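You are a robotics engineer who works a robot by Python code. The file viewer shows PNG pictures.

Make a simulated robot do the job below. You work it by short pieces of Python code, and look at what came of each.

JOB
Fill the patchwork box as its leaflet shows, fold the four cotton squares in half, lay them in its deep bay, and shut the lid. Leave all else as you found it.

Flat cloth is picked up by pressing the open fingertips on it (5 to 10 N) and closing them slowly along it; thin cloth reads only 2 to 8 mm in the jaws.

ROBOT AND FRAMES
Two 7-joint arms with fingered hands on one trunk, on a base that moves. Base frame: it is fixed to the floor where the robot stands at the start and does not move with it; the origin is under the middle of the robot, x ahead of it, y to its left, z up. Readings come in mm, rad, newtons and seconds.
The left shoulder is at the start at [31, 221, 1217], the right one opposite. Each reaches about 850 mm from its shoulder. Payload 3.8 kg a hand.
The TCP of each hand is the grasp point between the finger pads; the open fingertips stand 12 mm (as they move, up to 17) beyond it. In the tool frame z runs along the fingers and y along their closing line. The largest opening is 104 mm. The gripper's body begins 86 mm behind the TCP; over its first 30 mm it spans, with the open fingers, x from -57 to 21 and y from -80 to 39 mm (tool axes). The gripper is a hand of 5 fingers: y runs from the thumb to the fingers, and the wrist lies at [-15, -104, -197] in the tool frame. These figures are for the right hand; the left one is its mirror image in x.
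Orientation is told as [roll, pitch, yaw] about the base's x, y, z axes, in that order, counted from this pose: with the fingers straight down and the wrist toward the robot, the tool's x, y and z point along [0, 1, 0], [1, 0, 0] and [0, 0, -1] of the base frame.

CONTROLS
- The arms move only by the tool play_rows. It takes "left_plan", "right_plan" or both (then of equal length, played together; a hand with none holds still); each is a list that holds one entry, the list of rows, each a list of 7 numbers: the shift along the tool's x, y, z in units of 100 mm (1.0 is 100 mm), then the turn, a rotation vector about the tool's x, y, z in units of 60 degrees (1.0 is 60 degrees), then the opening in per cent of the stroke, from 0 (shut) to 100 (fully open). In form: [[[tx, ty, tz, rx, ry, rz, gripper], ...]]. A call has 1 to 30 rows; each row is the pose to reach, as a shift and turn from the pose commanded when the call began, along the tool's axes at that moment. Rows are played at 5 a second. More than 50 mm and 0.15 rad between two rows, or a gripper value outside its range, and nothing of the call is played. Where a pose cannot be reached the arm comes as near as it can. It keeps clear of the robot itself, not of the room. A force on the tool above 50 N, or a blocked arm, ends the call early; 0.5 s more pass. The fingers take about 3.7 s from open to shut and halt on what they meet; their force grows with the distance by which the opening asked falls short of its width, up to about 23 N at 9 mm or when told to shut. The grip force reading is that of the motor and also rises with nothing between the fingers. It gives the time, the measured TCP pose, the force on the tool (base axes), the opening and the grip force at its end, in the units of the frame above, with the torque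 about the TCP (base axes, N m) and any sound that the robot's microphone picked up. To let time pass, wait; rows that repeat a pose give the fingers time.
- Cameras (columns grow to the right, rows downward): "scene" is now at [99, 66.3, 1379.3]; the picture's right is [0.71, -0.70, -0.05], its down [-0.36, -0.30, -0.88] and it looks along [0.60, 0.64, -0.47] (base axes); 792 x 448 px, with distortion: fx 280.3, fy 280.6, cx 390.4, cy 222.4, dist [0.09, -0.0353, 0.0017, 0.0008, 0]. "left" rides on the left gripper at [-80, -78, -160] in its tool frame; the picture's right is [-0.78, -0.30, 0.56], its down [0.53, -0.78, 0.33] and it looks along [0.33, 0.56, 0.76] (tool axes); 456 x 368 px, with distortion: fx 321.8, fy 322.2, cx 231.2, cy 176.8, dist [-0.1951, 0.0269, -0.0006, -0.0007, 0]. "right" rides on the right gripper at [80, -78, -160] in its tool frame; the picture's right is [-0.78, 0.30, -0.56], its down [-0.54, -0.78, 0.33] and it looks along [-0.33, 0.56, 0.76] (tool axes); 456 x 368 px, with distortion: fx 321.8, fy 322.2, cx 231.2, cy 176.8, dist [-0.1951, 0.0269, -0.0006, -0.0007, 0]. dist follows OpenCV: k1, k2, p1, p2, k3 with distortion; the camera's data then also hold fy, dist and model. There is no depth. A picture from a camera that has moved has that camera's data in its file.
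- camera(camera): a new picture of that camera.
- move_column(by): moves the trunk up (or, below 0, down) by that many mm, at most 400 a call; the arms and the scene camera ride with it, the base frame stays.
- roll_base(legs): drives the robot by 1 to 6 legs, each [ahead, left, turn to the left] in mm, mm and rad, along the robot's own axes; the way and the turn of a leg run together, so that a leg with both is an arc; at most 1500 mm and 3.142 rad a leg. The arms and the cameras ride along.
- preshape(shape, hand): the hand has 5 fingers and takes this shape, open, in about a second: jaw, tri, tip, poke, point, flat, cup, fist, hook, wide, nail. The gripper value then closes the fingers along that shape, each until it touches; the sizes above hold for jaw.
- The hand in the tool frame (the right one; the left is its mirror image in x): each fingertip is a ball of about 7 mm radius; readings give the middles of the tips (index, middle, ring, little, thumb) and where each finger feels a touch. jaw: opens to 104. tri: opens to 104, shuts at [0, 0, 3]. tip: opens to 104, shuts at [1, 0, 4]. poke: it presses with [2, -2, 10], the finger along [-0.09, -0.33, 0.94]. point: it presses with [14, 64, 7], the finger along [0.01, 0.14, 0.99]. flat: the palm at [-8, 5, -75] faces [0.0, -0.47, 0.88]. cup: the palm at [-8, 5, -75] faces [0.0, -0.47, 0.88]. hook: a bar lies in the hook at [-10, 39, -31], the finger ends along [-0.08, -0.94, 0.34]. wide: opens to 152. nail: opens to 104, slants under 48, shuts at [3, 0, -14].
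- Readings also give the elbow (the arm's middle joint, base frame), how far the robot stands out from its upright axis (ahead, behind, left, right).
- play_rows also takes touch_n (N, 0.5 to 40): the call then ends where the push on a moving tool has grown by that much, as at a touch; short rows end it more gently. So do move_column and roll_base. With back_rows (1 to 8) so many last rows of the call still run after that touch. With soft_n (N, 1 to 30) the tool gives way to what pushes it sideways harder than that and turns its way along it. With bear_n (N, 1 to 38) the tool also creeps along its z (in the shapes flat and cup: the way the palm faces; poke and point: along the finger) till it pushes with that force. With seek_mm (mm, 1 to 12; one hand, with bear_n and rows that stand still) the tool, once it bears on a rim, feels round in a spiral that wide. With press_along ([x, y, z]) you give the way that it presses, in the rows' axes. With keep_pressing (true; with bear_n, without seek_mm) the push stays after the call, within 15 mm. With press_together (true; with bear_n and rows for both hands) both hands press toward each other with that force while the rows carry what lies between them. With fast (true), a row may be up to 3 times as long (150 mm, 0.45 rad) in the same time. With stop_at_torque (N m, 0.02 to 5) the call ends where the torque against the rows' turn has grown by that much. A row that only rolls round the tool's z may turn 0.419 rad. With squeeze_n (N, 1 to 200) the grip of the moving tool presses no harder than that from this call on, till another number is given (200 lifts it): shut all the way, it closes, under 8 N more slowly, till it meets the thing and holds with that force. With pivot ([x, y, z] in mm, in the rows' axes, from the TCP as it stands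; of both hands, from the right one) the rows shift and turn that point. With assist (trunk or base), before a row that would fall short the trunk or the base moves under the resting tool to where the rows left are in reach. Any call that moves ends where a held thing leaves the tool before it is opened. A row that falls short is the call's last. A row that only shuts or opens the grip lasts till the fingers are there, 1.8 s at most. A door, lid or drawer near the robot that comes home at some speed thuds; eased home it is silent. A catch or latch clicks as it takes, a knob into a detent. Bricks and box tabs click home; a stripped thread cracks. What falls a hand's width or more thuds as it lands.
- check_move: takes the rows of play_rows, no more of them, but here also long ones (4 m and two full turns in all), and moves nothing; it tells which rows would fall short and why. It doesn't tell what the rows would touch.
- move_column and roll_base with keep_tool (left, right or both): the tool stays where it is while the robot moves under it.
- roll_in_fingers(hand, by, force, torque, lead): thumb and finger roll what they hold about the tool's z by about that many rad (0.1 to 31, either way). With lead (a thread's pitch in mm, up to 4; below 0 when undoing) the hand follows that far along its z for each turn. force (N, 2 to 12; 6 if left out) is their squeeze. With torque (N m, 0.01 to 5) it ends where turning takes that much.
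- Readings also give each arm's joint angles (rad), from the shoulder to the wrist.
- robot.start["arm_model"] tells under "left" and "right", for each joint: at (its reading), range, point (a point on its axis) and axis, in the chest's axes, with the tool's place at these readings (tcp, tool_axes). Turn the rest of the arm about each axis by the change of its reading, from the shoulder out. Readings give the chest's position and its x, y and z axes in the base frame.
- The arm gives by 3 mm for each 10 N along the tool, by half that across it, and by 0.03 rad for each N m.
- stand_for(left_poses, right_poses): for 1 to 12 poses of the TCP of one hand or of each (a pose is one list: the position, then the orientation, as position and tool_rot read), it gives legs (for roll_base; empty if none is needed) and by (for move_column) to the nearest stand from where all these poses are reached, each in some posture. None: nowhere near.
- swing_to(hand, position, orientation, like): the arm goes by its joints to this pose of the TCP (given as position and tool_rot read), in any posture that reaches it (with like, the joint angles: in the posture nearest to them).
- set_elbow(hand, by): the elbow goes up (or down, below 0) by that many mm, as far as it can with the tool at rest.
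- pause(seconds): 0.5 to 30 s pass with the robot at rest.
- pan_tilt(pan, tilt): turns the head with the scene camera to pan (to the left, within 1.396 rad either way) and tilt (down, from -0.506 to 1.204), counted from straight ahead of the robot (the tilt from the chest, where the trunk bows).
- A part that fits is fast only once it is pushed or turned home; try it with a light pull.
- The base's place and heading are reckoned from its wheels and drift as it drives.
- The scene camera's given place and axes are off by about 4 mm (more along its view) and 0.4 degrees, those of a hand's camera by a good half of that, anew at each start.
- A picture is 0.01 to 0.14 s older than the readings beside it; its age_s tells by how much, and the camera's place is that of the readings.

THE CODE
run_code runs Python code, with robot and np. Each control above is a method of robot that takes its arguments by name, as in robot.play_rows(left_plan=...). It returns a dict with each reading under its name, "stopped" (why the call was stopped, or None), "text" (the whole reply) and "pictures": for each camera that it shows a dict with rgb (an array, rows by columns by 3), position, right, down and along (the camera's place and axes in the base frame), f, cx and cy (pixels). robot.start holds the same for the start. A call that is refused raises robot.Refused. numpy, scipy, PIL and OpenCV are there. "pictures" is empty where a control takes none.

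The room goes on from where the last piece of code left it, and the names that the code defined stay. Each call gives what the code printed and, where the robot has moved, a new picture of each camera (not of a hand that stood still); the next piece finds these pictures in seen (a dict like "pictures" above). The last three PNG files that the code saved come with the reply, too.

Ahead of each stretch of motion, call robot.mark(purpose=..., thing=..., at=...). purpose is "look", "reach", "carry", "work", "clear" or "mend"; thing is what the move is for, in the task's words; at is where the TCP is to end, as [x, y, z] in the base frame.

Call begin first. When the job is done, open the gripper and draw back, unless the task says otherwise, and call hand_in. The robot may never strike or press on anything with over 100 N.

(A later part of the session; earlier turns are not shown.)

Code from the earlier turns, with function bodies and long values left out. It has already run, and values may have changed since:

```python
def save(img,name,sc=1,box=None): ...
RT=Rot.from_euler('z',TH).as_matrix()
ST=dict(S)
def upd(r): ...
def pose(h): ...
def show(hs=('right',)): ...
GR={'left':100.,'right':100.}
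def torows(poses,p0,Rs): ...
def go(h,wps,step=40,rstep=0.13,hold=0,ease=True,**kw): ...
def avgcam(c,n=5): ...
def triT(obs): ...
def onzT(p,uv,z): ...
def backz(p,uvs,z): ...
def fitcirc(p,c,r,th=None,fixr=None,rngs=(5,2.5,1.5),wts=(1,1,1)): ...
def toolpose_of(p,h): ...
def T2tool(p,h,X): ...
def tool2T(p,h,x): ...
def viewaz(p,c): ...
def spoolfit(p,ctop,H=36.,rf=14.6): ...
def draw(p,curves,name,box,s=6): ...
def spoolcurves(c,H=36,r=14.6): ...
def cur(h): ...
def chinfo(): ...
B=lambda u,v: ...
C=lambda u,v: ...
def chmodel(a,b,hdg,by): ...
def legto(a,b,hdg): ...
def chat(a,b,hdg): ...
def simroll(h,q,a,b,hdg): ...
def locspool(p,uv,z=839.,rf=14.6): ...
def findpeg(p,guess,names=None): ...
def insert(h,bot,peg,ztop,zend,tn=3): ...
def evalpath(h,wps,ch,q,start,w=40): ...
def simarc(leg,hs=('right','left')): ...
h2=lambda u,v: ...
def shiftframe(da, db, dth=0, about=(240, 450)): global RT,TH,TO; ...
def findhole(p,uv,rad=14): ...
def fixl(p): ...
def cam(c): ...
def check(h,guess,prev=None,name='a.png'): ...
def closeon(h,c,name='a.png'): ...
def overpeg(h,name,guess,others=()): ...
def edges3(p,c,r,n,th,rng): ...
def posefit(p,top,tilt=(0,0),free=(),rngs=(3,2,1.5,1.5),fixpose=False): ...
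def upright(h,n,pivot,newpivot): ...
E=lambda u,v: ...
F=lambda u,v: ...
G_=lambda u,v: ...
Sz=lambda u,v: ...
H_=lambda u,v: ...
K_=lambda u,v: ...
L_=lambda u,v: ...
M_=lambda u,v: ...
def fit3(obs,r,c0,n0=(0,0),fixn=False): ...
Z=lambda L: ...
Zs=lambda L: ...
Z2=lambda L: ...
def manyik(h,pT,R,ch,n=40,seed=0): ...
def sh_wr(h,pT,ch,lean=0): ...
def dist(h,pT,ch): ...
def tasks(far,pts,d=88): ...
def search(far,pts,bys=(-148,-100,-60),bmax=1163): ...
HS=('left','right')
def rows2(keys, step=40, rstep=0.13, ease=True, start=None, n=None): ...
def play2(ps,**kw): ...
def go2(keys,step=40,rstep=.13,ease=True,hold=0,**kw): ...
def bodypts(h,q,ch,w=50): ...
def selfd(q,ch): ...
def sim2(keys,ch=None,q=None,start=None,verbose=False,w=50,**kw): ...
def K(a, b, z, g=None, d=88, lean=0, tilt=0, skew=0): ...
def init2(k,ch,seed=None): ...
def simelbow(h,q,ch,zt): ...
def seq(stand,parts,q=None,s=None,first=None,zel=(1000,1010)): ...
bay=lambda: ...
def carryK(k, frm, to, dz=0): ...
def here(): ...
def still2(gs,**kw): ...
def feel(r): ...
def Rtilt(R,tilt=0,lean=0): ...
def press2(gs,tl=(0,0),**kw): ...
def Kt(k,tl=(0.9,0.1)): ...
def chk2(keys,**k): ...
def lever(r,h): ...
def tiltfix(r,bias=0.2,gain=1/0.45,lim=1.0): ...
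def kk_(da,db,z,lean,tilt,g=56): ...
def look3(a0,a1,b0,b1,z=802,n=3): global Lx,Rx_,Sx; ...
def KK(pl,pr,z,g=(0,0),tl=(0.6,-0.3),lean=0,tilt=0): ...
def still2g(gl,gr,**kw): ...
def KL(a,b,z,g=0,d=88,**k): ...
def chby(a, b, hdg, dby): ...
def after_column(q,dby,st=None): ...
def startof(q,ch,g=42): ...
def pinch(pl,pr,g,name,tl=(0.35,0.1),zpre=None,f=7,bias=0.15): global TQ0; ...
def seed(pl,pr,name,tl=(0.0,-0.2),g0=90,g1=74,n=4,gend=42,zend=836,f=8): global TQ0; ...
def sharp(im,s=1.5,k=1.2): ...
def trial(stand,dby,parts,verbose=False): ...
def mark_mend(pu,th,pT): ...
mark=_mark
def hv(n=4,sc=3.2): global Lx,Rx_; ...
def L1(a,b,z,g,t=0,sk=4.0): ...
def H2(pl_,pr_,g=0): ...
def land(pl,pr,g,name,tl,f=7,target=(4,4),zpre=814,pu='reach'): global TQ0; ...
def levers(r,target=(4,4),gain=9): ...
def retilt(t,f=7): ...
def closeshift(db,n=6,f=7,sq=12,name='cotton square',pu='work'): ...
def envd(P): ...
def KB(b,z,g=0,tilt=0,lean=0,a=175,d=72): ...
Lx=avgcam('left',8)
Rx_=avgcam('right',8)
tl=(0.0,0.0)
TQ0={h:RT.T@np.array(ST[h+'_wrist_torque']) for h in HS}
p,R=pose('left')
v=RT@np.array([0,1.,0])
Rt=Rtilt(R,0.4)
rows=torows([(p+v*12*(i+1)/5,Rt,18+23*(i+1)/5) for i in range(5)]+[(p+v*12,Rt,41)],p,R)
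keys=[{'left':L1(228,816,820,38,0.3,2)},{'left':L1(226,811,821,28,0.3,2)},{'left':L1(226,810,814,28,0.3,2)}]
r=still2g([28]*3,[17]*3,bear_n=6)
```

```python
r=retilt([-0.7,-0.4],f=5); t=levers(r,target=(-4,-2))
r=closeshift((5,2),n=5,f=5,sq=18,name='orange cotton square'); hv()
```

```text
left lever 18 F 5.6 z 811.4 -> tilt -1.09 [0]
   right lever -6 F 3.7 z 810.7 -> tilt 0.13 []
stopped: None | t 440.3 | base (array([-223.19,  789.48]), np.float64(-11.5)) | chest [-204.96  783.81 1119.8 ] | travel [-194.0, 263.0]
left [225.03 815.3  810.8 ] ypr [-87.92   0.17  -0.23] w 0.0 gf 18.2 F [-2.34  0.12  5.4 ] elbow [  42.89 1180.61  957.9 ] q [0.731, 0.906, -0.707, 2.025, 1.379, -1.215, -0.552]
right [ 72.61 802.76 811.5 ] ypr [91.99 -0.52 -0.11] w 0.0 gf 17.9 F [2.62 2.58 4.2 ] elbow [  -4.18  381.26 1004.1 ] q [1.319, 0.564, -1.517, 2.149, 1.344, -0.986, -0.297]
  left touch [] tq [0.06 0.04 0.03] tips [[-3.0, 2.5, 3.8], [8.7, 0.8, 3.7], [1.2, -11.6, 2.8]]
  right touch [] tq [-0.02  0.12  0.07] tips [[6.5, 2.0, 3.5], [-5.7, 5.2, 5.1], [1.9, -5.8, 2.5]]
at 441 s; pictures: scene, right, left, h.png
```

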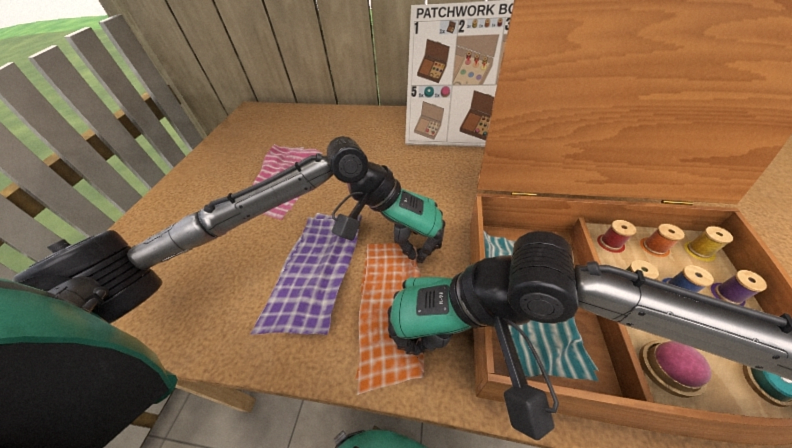

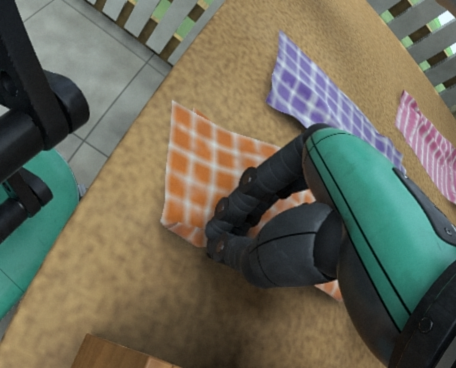

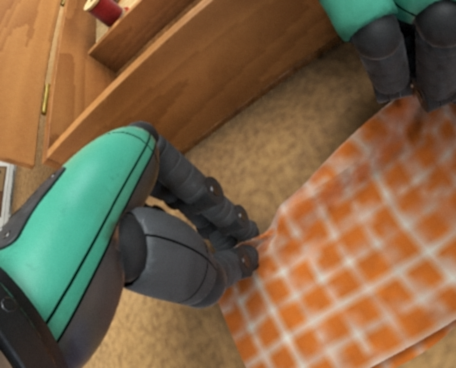

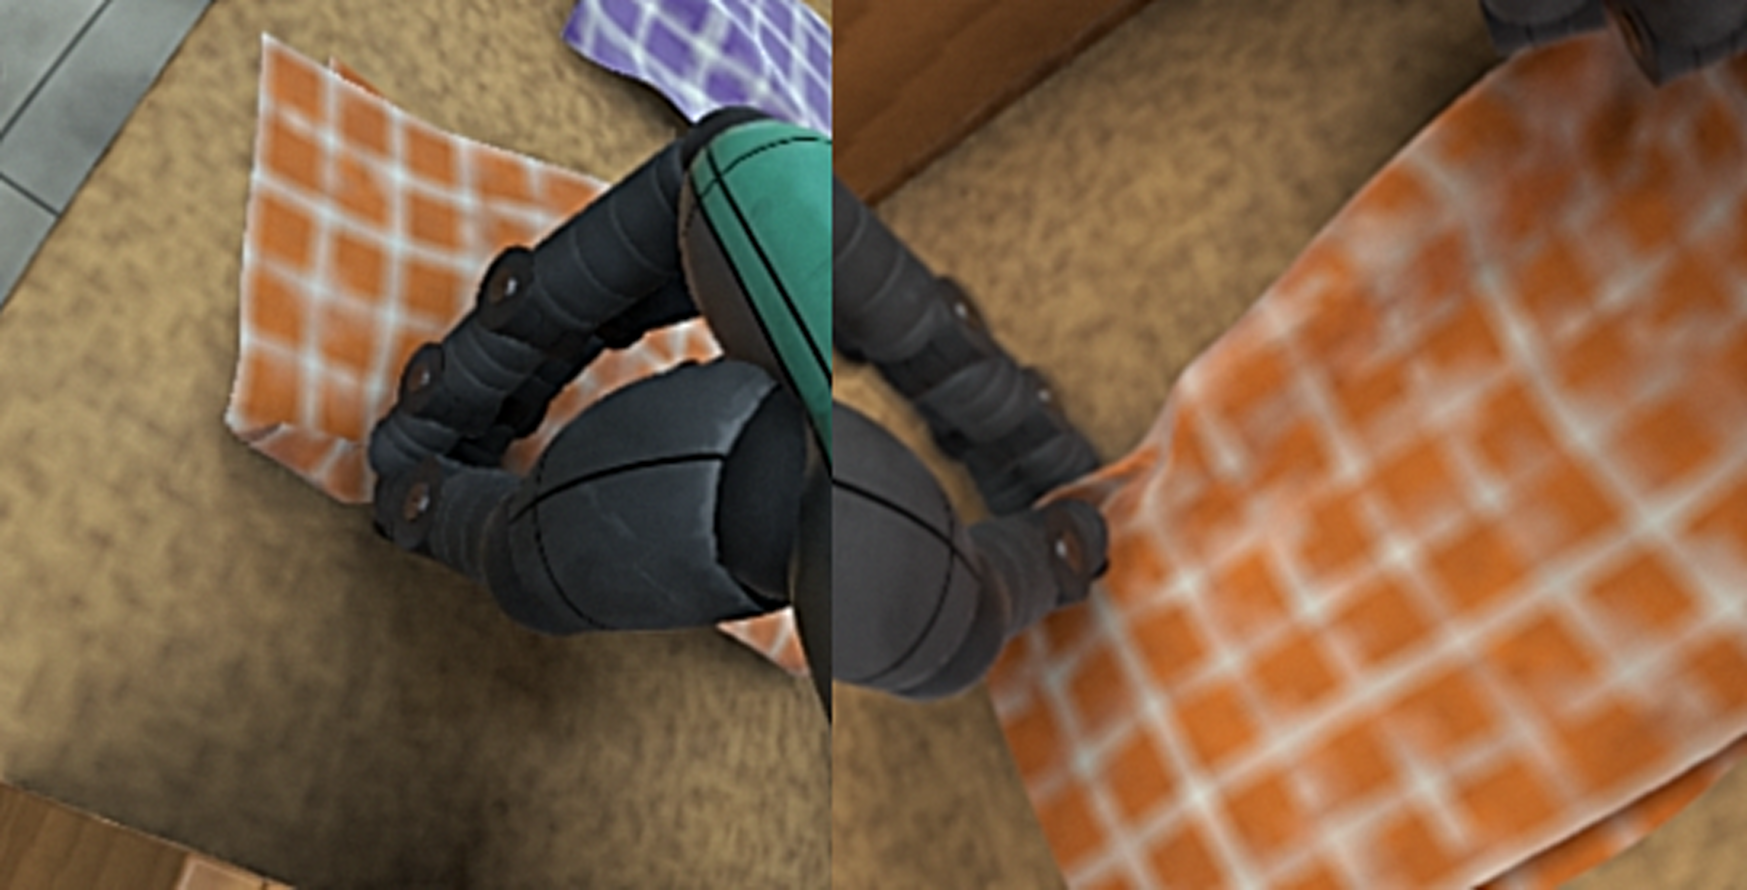

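```python
mark('carry','orange cotton square',[165,830,940])
keys=[KK((222,817),(76,806),826,0,(0,0)),KK((226,840),(82,833),875,0,(0,0))]
q,s=sim2(keys,step=14,w=5)
r=go2(keys,step=14); show(HS); feel(r)
if not r['stopped'] and min(r[h+'_finger_force'] for h in HS)>10:
    keys=[KB(860,930,a=162),KB(820,1015,a=175)]; q,s=sim2(keys,step=24,w=5)
    r=go2(keys,step=24); show(HS); feel(r)
hv()
Sx=avgcam('scene',3); save(sharp(Sx['rgb']),'s.png',4,(300,150,620,400))
```

```text
left {'e': 0, 'arm': (89, 'table'), 'hand': (999,), 'q4': [2.05, 2.1], 'q6': 1.3, 'dq': 0.04, 'el': [44.0, 1198.0, 985.0]} [0.79, 0.99, -0.6, 2.09, 1.51, -1.3, -0.51]
   right {'e': 0, 'arm': (44, 'box'), 'hand': (999,), 'q4': [2.11, 2.14], 'q6': 1.09, 'dq': 0.04, 'el': [28.0, 411.0, 1030.0]} [1.43, 0.43, -1.43, 2.11, 1.45, -1.09, -0.21]
   self [ 68 123  76] rows 7
stopped: None | t 442.5 | base (array([-223.23,  789.39]), np.float64(-11.5)) | chest [-204.26  783.4  1119.9 ] | travel [-194.0, 263.0]
left [226.73 839.78 873.4 ] ypr [-87.52   0.29   0.11] w 0.0 gf 18.3 F [0.  0.  0.1] elbow [  45.42 1196.81  984.  ] q [0.792, 0.99, -0.602, 2.093, 1.508, -1.311, -0.511]
right [ 81.56 831.77 873.1 ] ypr [92.97  0.17 -0.11] w 0.0 gf 18.4 F [0.76 0.   0.1 ] elbow [  27.13  411.53 1027.1 ] q [1.422, 0.433, -1.422, 2.11, 1.445, -1.096, -0.216]
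  left touch [] tq [-0.02 -0.01  0.  ] tips [[-9.1, 0.8, 4.0], [7.8, 0.0, 3.9], [-2.1, -12.0, 3.0]]
  right touch [] tq [-0.01  0.1   0.04] tips [[7.9, 0.2, 2.3], [-5.7, 5.2, 5.1], [0.2, -5.8, 4.4]]
   left {'e': 0, 'arm': (117, 'table'), 'hand': (88, 'lid', 14), 'q4': [1.94, 2.09], 'q6': 1.62, 'dq': 0.08, 'el': [111.0, 1147.0, 1022.0]} [1.2, 0.81, -0.59, 1.94, 1.66, -1.62, -0.39]
   right {'e': 0, 'arm': (74, 'box'), 'hand': (132, 'box', 2), 'q4': [2.03, 2.1], 'q6': 1.31, 'dq': 0.05, 'el': [45.0, 419.0, 1090.0]} [1.63, 0.39, -1.16, 2.03, 1.72, -1.31, -0.14]
   self [ 67 115  64] rows 8
stopped: None | t 444.8 | base (array([-223.19,  789.48]), np.float64(-11.5)) | chest [-203.81  783.43 1118.5 ] | travel [-194.0, 263.0]
left [ 248.03  820.1  1014.6 ] ypr [-89.81   0.     0.11] w 0.0 gf 17.9 F [0.08 0.18 0.1 ] elbow [ 112.13 1146.66 1020.  ] q [1.203, 0.805, -0.585, 1.937, 1.653, -1.623, -0.382]
right [ 102.83  820.46 1015.2 ] ypr [90.1  -0.17  0.  ] w 0.0 gf 17.6 F [1.06 0.2  0.3 ] elbow [  45.4   418.99 1089.  ] q [1.632, 0.386, -1.155, 2.033, 1.724, -1.307, -0.136]
  left touch [] tq [-0.03  0.01  0.01] tips [[-9.1, 0.8, 4.0], [7.8, 0.0, 3.9], [-2.1, -12.0, 3.0]]
  right touch [] tq [-0.06  0.14  0.06] tips [[7.9, 0.2, 2.3], [-5.7, 5.2, 5.1], [0.2, -5.8, 4.4]]
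at 446 s; pictures: scene, right, left, h.png, s.png
```

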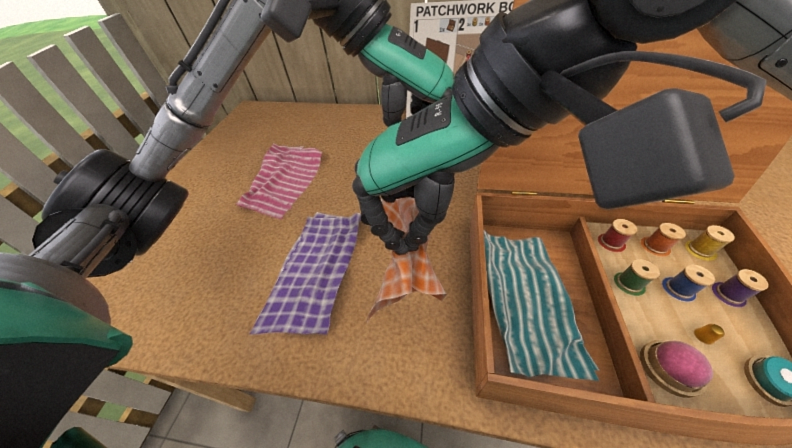

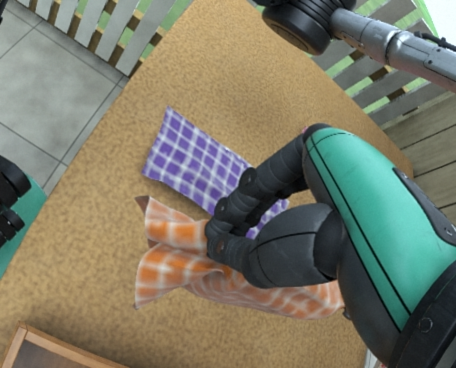

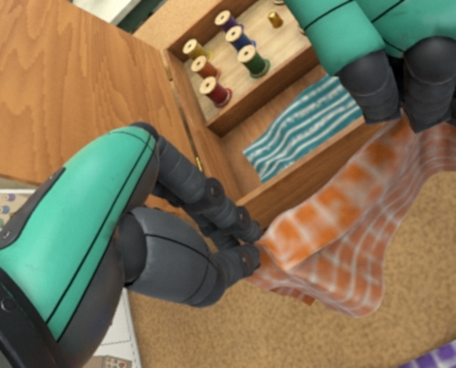

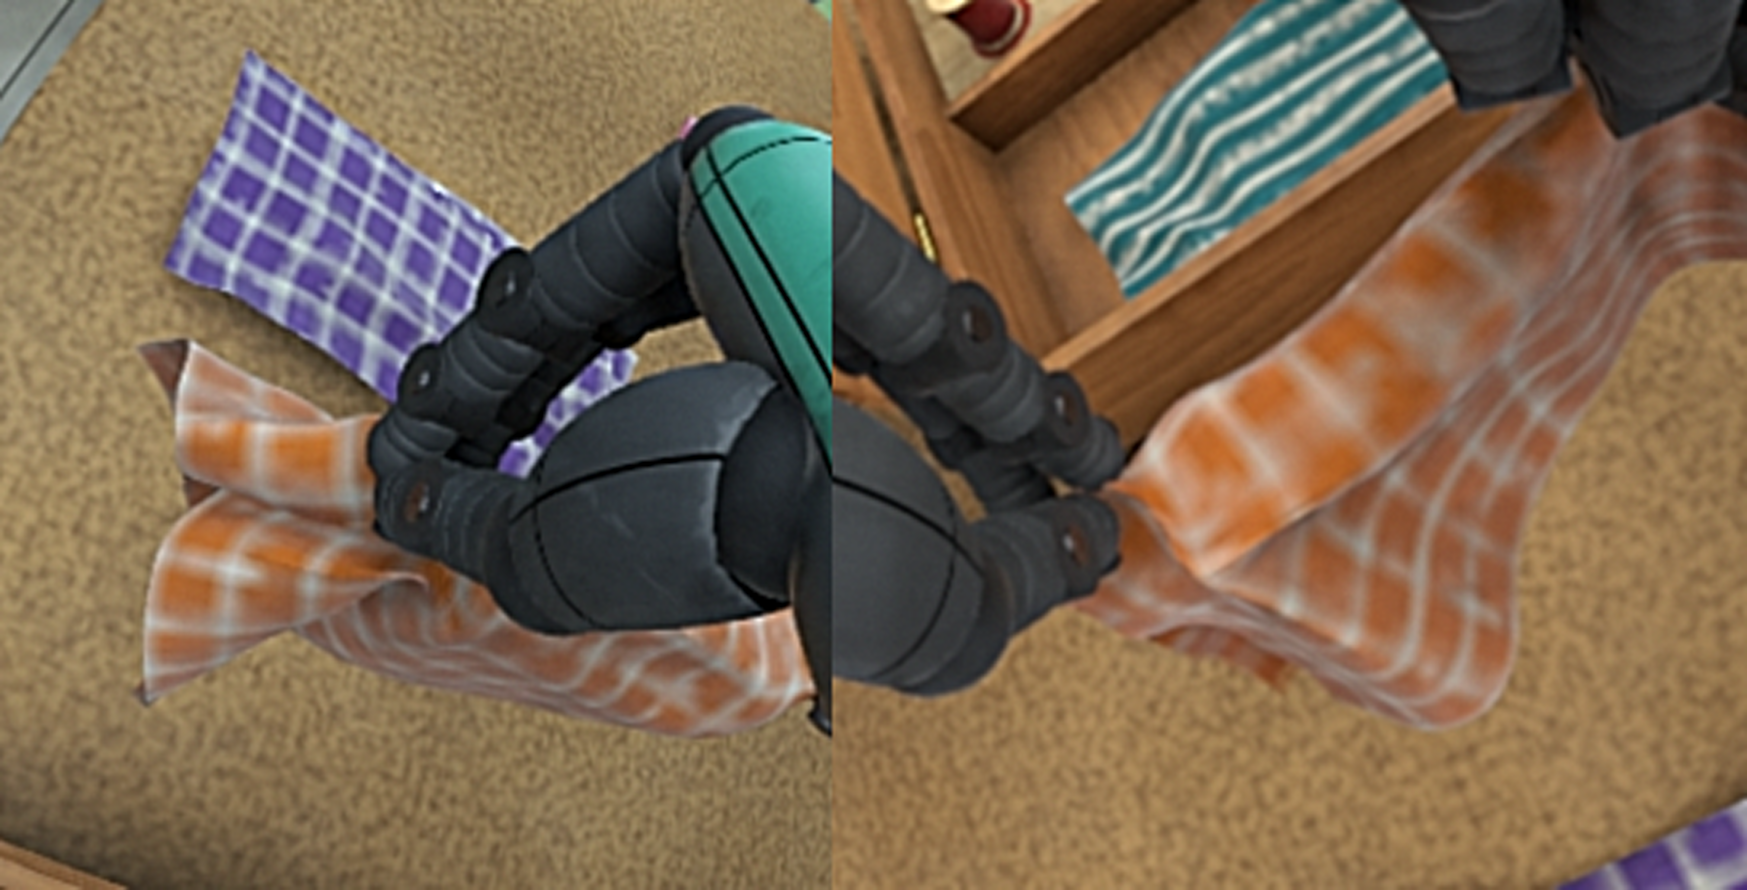

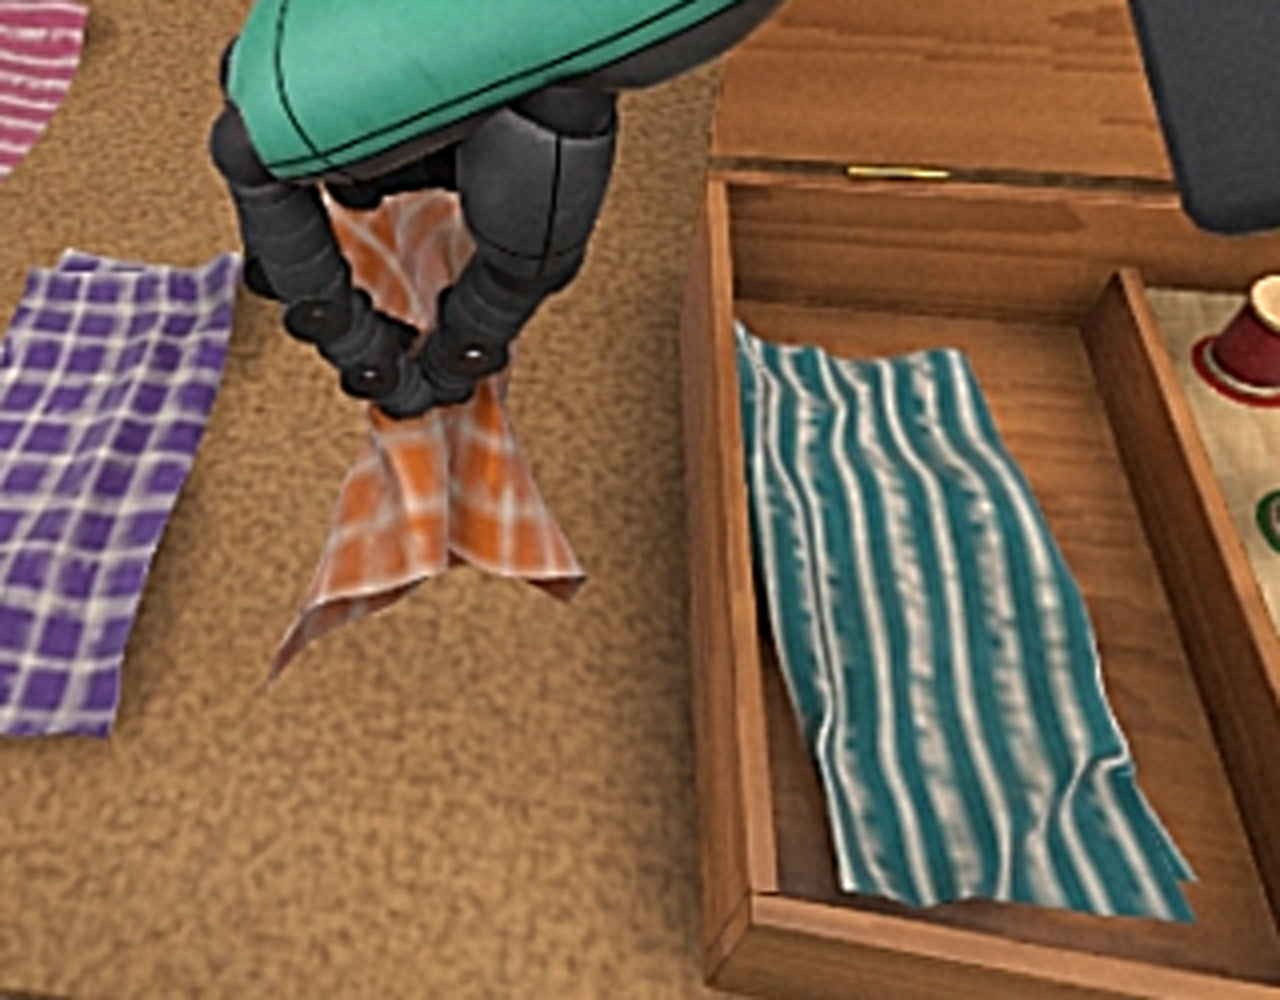

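```python
for nm,u,v in [('-b corner',(134,308),(442,301)),('+b corner',(133,198),(367,322)),('-b shoulder',(137,270),(446,294)),('+b shoulder',(149,197),(377,302))]:
    print(nm,triT([(Rx_,u),(Sx,v)]))
print(onzT(Lx,(370,316),920),onzT(Lx,(310,303),905),onzT(Rx_,(310,320),915))
over=[KB(740,1012),KB(697,990,tilt=3)]
down=[KB(696,925,tilt=5),KB(650,893,tilt=9),KB(605,846,tilt=17),KB(586,834,tilt=18)]
q,s=sim2(over,w=5); q2,s2=sim2(down,None,q,s,w=5,step=18); q3,s3=sim2([KB(586,834,20,tilt=18)],None,q2,s2,w=21)
q,s=sim2([KB(593,860,20,tilt=16),KB(620,930,28,tilt=8)],None,q3,s3,w=24)
```

```text
-b corner (array([105.79, 776.93, 892.32]), [0.8, 0.8])
+b corner (array([ 61.45, 865.94, 894.48]), [2.4, 2.4])
-b shoulder (array([ 64.1 , 780.09, 999.09]), [3.5, 3.5])
+b shoulder (array([ 63.62, 847.9 , 951.96]), [1.5, 1.5])
[214.19 885.59 920.  ] [258.49 854.88 905.  ] [287.39 833.52 915.  ]
   left {'e': 0, 'arm': (75, 'lid'), 'hand': (51, 'lid', 14), 'q4': [1.82, 1.92], 'q6': 1.62, 'dq': 0.08, 'el': [144.0, 1065.0, 1007.0]} [1.27, 0.52, -0.78, 1.82, 1.45, -1.49, -0.28]
   right {'e': 0, 'arm': (122, 'box'), 'hand': (94, 'box', 0), 'q4': [2.06, 2.18], 'q6': 1.4, 'dq': 0.1, 'el': [-27.0, 334.0, 1070.0]} [1.51, 0.76, -1.06, 2.18, 1.84, -1.4, -0.37]
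   self [68 86 78] rows 5
   left {'e': 0, 'arm': (30, 'lid'), 'hand': (7, 'tray', 4), 'q4': [1.62, 1.86], 'q6': 1.47, 'dq': 0.06, 'el': [100.0, 1024.0, 920.0]} [0.95, 0.35, -0.9, 1.62, 1.26, -0.99, -0.54]
   right {'e': 0, 'arm': (88, 'tray'), 'hand': (18, 'tray', 2), 'q4': [2.18, 2.22], 'q6': 1.38, 'dq': 0.04, 'el': [-96.0, 298.0, 1042.0]} [1.31, 1.01, -1.29, 2.21, 1.52, -1.36, -0.64]
   self [ 68  64 101] rows 13
   left {'e': 0, 'arm': (30, 'lid'), 'hand': (-1, 'tray', 4), 'q4': [1.62, 1.62], 'q6': 0.99, 'dq': 0, 'el': [100.0, 1024.0, 920.0]} [0.95, 0.35, -0.9, 1.62, 1.26, -0.99, -0.54]
   right {'e': 0, 'arm': (88, 'tray'), 'hand': (10, 'tray', 2), 'q4': [2.21, 2.21], 'q6': 1.36, 'dq': 0, 'el': [-96.0, 298.0, 1042.0]} [1.31, 1.01, -1.29, 2.21, 1.52, -1.36, -0.64]
   self [ 68  64 129] rows 1
   left {'e': 0, 'arm': (34, 'lid'), 'hand': (13, 'tray', 1), 'q4': [1.65, 1.71], 'q6': 1.3, 'dq': 0.11, 'el': [137.0, 1023.0, 974.0]} [1.18, 0.37, -0.87, 1.71, 1.29, -1.3, -0.32]
   right {'e': 0, 'arm': (105, 'tray'), 'hand': (14, 'tray', 2), 'q4': [2.21, 2.22], 'q6': 1.39, 'dq': 0.1, 'el': [-86.0, 297.0, 1064.0]} [1.42, 0.99, -1.12, 2.22, 1.8, -1.39, -0.59]
   self [ 68  66 123] rows 4
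at 446 s; pictures: none, as the robot has not moved
```

```python
keys=[KB(775,975),KB(705,950,tilt=4),KB(660,915,tilt=9),KB(630,882,tilt=14),KB(604,850,tilt=19),KB(589,836,tilt=20)]
q,s=sim2(keys,w=5,step=18); sim2([KB(589,836,16,tilt=20)],None,q,s,w=17)
mark('carry','orange cotton square',[175,589,836])
r=go2(keys[:3],step=18); show(HS); feel(r); hv()
Sx=avgcam('scene',3); save(sharp(Sx['rgb']),'s.png',4,(400,160,720,430))
```

```text
left {'e': 0, 'arm': (29, 'box'), 'hand': (10, 'tray', 3), 'q4': [1.64, 1.94], 'q6': 1.61, 'dq': 0.06, 'el': [95.0, 1029.0, 915.0]} [0.92, 0.36, -0.88, 1.64, 1.28, -0.97, -0.57]
   right {'e': 0, 'arm': (93, 'tray'), 'hand': (21, 'tray', 2), 'q4': [2.05, 2.22], 'q6': 1.39, 'dq': 0.05, 'el': [-87.0, 301.0, 1046.0]} [1.35, 0.98, -1.32, 2.21, 1.51, -1.38, -0.6]
   self [68 65 75] rows 18
   left {'e': 0, 'arm': (29, 'box'), 'hand': (5, 'tray', 3), 'q4': [1.64, 1.64], 'q6': 0.97, 'dq': 0, 'el': [95.0, 1029.0, 915.0]} [0.92, 0.36, -0.88, 1.64, 1.28, -0.97, -0.57]
   right {'e': 0, 'arm': (93, 'tray'), 'hand': (15, 'tray', 2), 'q4': [2.21, 2.21], 'q6': 1.38, 'dq': 0, 'el': [-87.0, 301.0, 1046.0]} [1.35, 0.98, -1.32, 2.21, 1.51, -1.38, -0.6]
   self [ 68  65 127] rows 1
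stopped: None | t 449.0 | base (array([-223.19,  789.48]), np.float64(-11.5)) | chest [-204.18  783.59 1119.6 ] | travel [-194.0, 263.0]
left [245.65 659.89 915.3 ] ypr [-90.09  -9.    -0.52] w 0.0 gf 17.9 F [0.83 0.41 0.4 ] elbow [ 122.11 1059.86  961.  ] q [1.082, 0.483, -0.815, 1.805, 1.339, -1.286, -0.372]
right [101.95 659.19 914.7 ] ypr [89.53  9.11 -0.11] w 0.0 gf 17.9 F [0.98 0.02 0.2 ] elbow [ -56.74  315.79 1055.2 ] q [1.421, 0.873, -1.185, 2.227, 1.695, -1.361, -0.466]
  left touch [] tq [-0.01  0.09 -0.06] tips [[-8.6, -0.2, 3.2], [7.8, 0.0, 3.9], [-1.3, -12.3, 3.6]]
  right touch [] tq [-0.01  0.15  0.04] tips [[7.9, 0.2, 2.3], [-5.7, 5.2, 5.1], [1.1, -6.4, 3.0]]
at 449 s; pictures: scene, right, left, h.png, s.png
```

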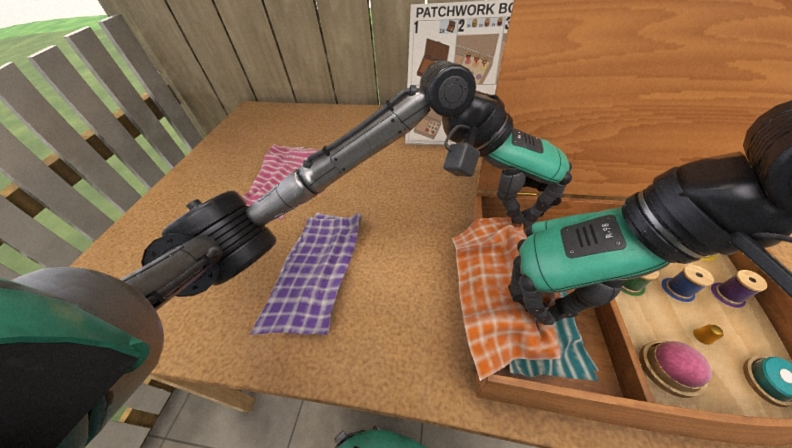

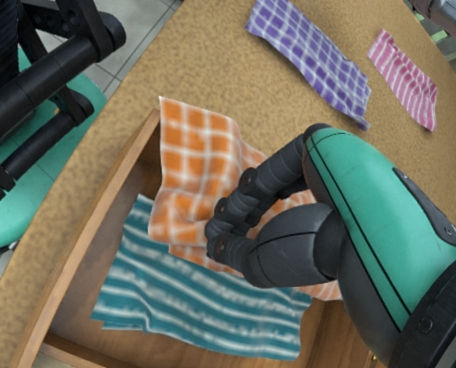

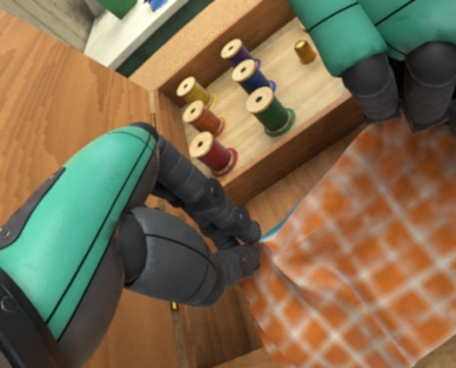

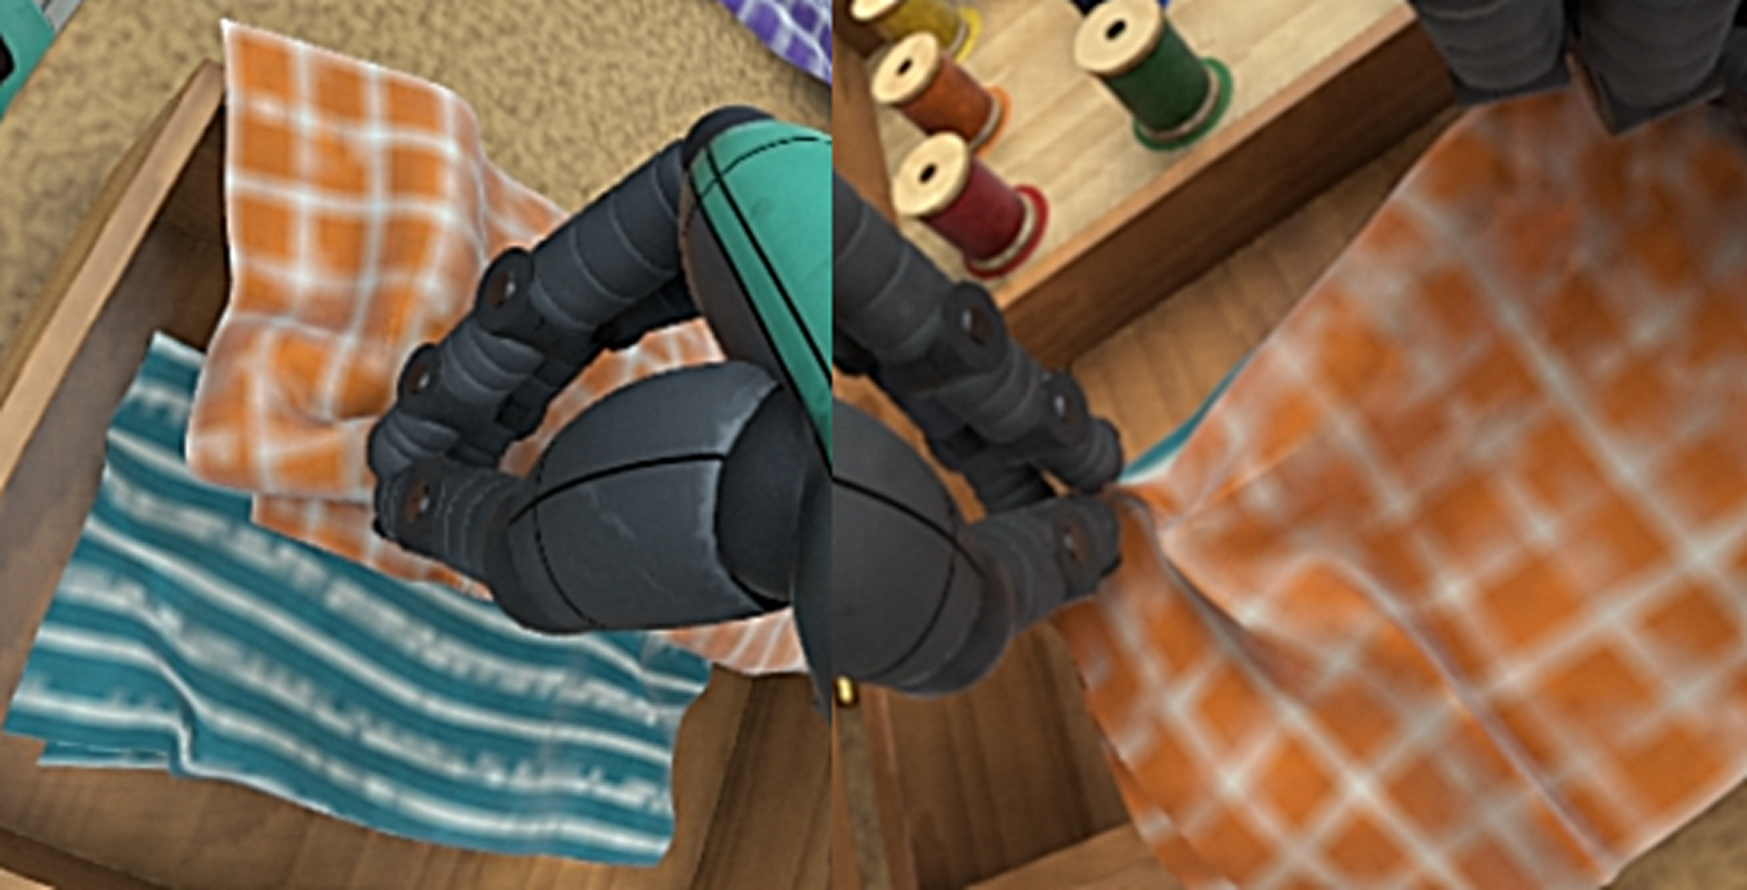

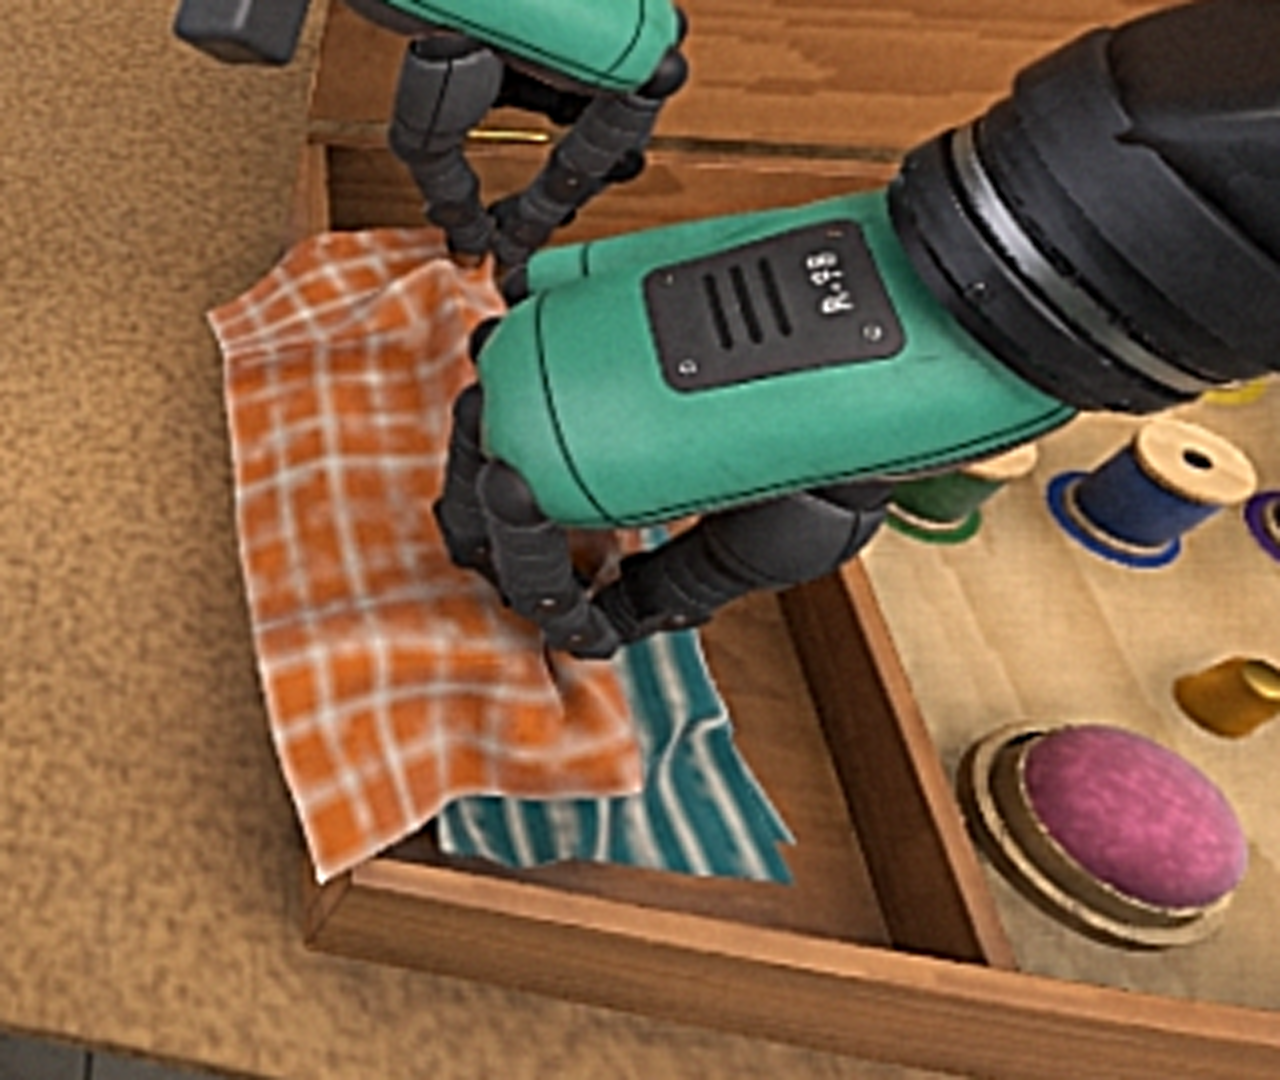

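```python
keys=[KB(630,882,tilt=14,a=180),KB(604,850,tilt=19,a=182),KB(589,836,tilt=20,a=182)]
q,s=sim2(keys,w=5,step=16)
r=go2(keys,step=16); show(HS); feel(r); hv()
Sx=avgcam('scene',3); save(sharp(Sx['rgb']),'s.png',4,(400,160,720,430))
```

```text
left {'e': 0, 'arm': (23, 'lid'), 'hand': (11, 'tray', 3), 'q4': [1.61, 1.79], 'q6': 1.26, 'dq': 0.05, 'el': [95.0, 1026.0, 917.0]} [0.92, 0.35, -0.87, 1.61, 1.29, -0.98, -0.6]
   right {'e': 0, 'arm': (93, 'tray'), 'hand': (21, 'tray', 2), 'q4': [2.18, 2.22], 'q6': 1.4, 'dq': 0.03, 'el': [-83.0, 304.0, 1045.0]} [1.35, 0.96, -1.32, 2.18, 1.5, -1.39, -0.61]
   self [ 68  64 116] rows 8
stopped: None | t 451.4 | base (array([-223.23,  789.39]), np.float64(-11.5)) | chest [-204.22  783.5  1119.4 ] | travel [-194.0, 263.0]
left [255.26 589.11 836.5 ] ypr [-90.09 -19.88   0.11] w 0.0 gf 18.1 F [1.53 0.54 0.6 ] elbow [  95.39 1025.58  917.1 ] q [0.922, 0.342, -0.86, 1.607, 1.286, -0.986, -0.597]
right [110.4 589.  836.4] ypr [90.1  20.11  0.17] w 0.0 gf 18.5 F [ 0.78 -0.22  0.7 ] elbow [ -82.58  304.06 1046.1 ] q [1.358, 0.962, -1.326, 2.176, 1.511, -1.386, -0.607]
  left touch [] tq [-0.    0.14 -0.16] tips [[-8.6, -0.2, 3.2], [7.8, 0.0, 3.9], [-1.3, -12.3, 3.6]]
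  right touch [] tq [0.02 0.11 0.  ] tips [[7.9, 0.2, 2.3], [-5.7, 5.2, 5.1], [1.1, -6.4, 3.0]]
at 451 s; pictures: scene, right, left, h.png, s.png
```

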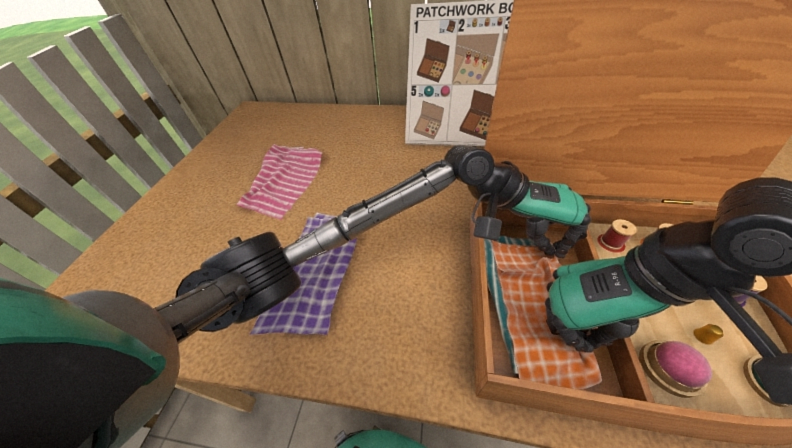

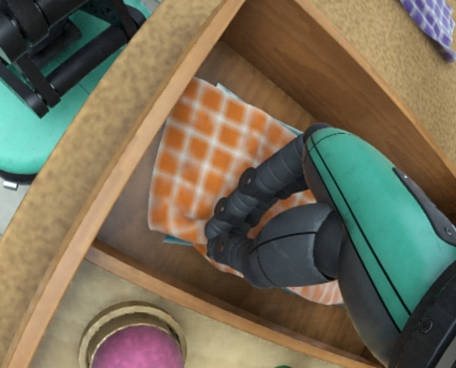

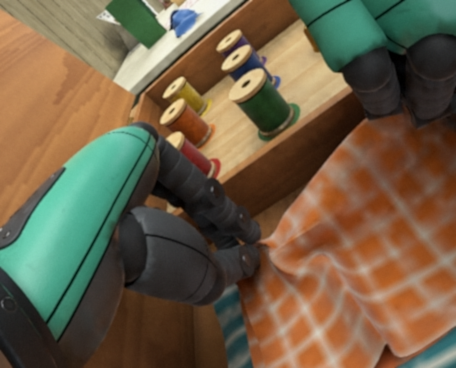

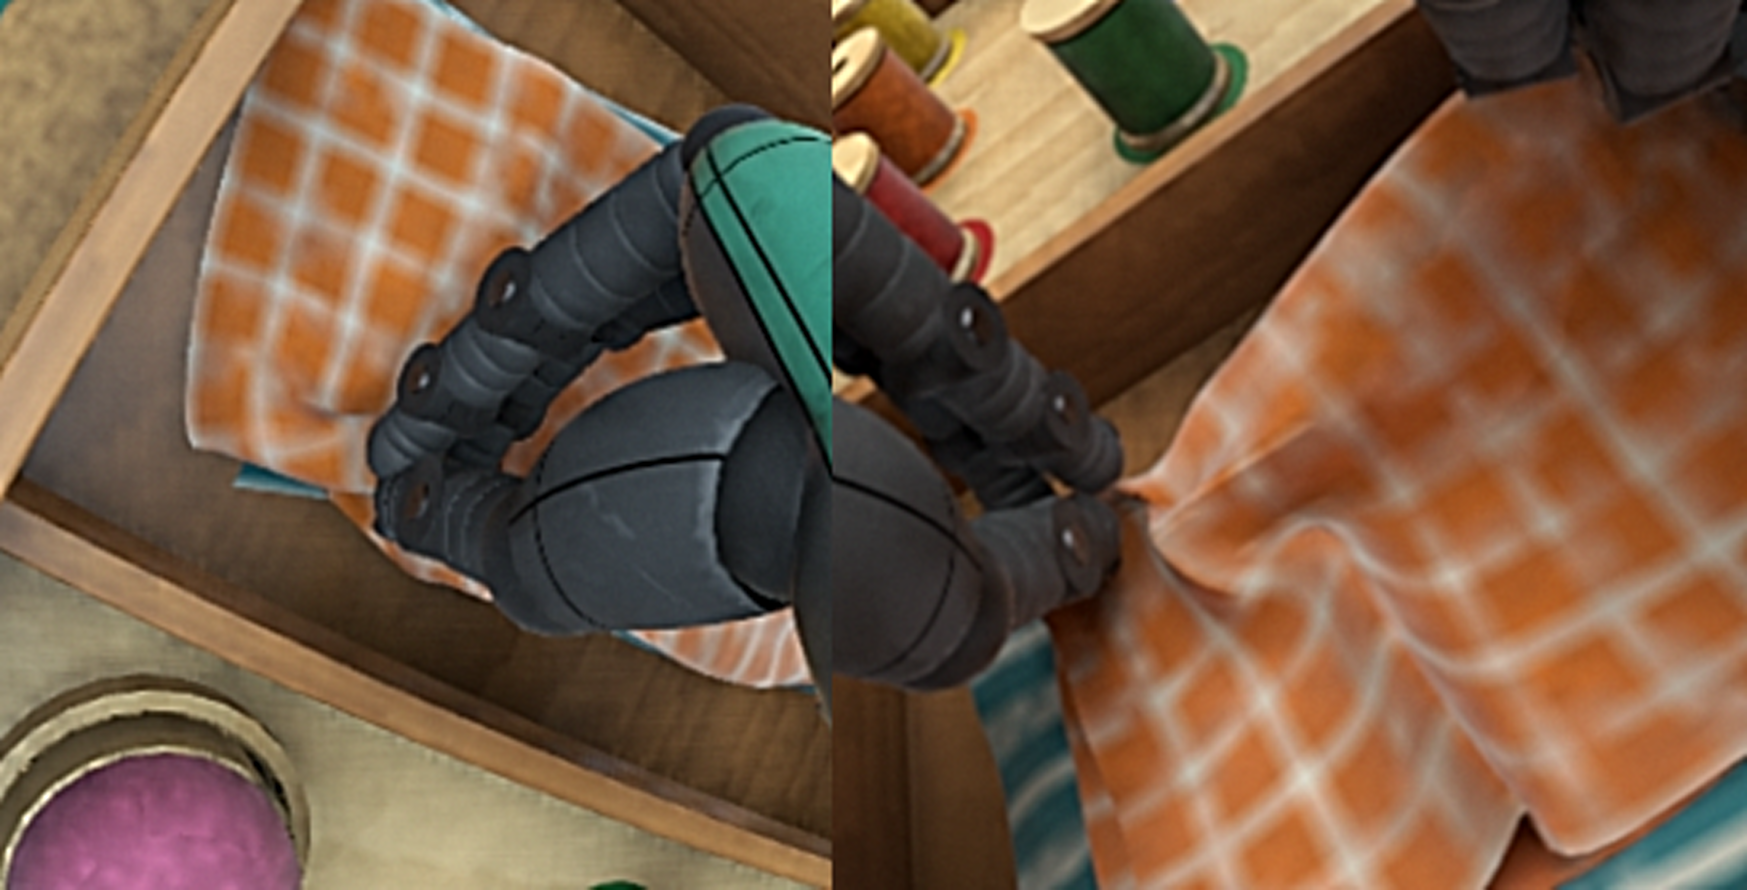

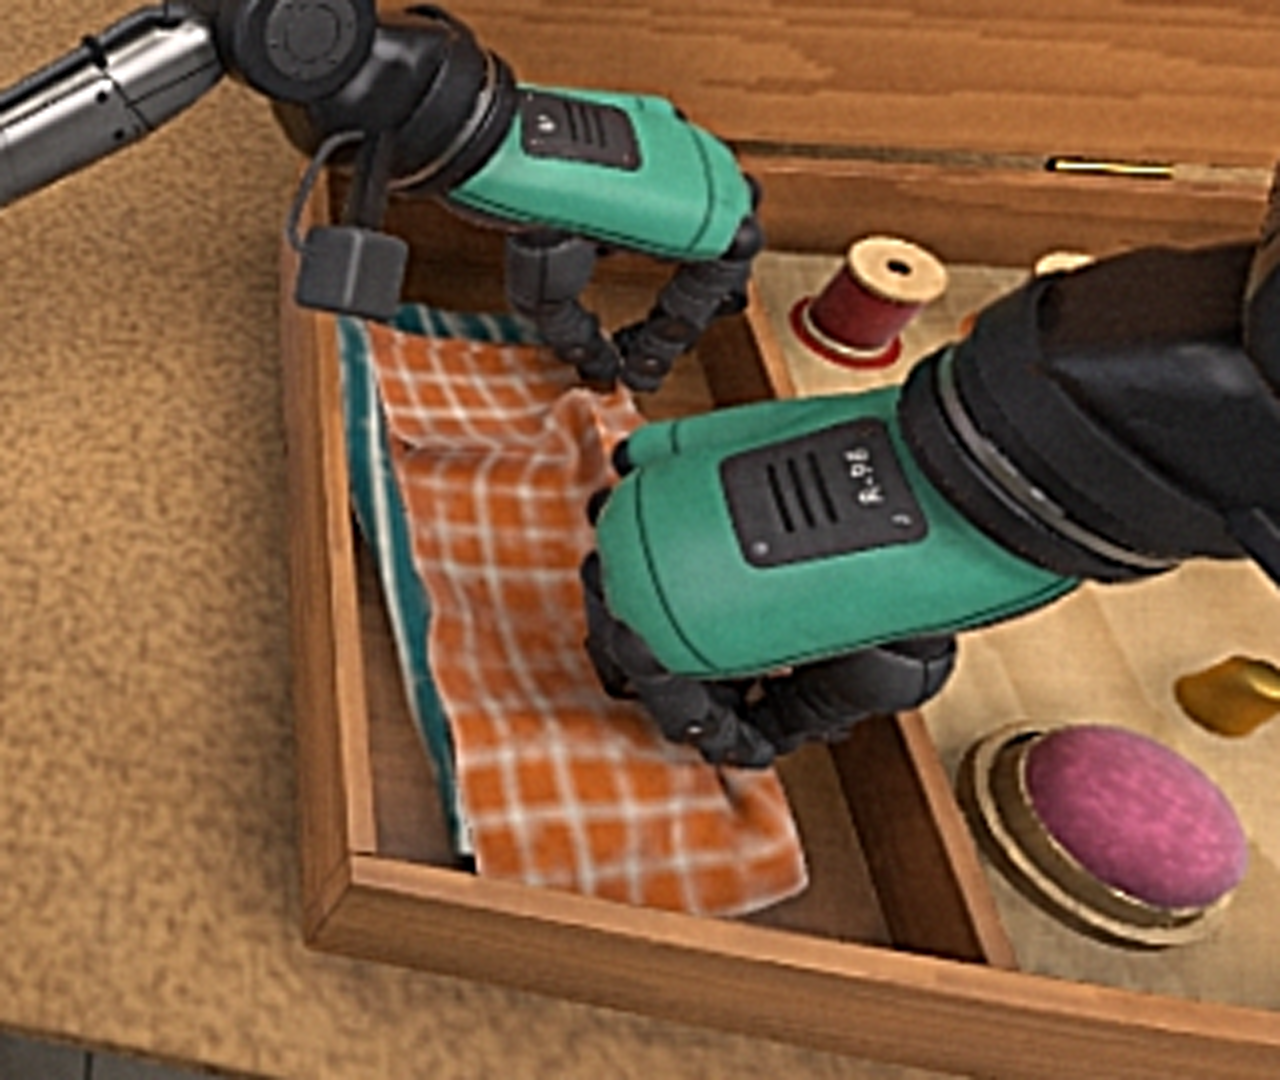

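```python
mark('clear','orange cotton square',[178,700,945])
r=still2([16])
keys=[KB(594,858,17,tilt=18,a=180),KB(625,915,26,tilt=9,a=177),KB(720,950,29,tilt=2,a=178,d=76)]
keys2=[KB(840,935,29,a=183,d=80),KB(940,880,29,a=185,d=80)]
q,s=sim2(keys+keys2,w=24,step=34)
r=go2(keys+keys2,step=34); show(HS)
look3(20,350,890,1100,z=804)
save(sharp(Sx['rgb']),'s.png',4,(440,160,760,430))
```

```text
left {'e': 0, 'arm': (28, 'lid'), 'hand': (16, 'tray', 0), 'q4': [1.64, 1.94], 'q6': 1.49, 'dq': 0.12, 'el': [17.0, 1232.0, 1014.0]} [0.68, 1.16, -0.43, 1.92, 1.76, -1.36, -0.86]
   right {'e': 0, 'arm': (80, 'box'), 'hand': (17, 'tray', 2), 'q4': [1.8, 2.22], 'q6': 1.39, 'dq': 0.1, 'el': [68.0, 513.0, 1034.0]} [1.47, 0.06, -1.46, 1.8, 1.37, -1.08, -0.08]
   self [68 65 36] rows 14
stopped: None | t 456.1 | base (array([-223.23,  789.39]), np.float64(-11.5)) | chest [-204.44  783.48 1119.9 ] | travel [-194.0, 263.0]
left [263.98 939.56 878.7 ] ypr [-89.81  -0.17  -0.11] w 29.7 gf 0.0 F [0.  0.  0.2] elbow [  15.79 1234.49 1018.  ] q [0.691, 1.18, -0.447, 1.922, 1.77, -1.34, -0.864]
right [104.36 939.74 880.5 ] ypr [90.1   0.11  0.  ] w 30.9 gf 0.1 F [ 0.28 -0.12  0.6 ] elbow [  68.31  513.66 1037.  ] q [1.48, 0.058, -1.463, 1.799, 1.372, -1.077, -0.079]
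at 456 s; pictures: scene, right, left, o.png, h.png, s.png
```

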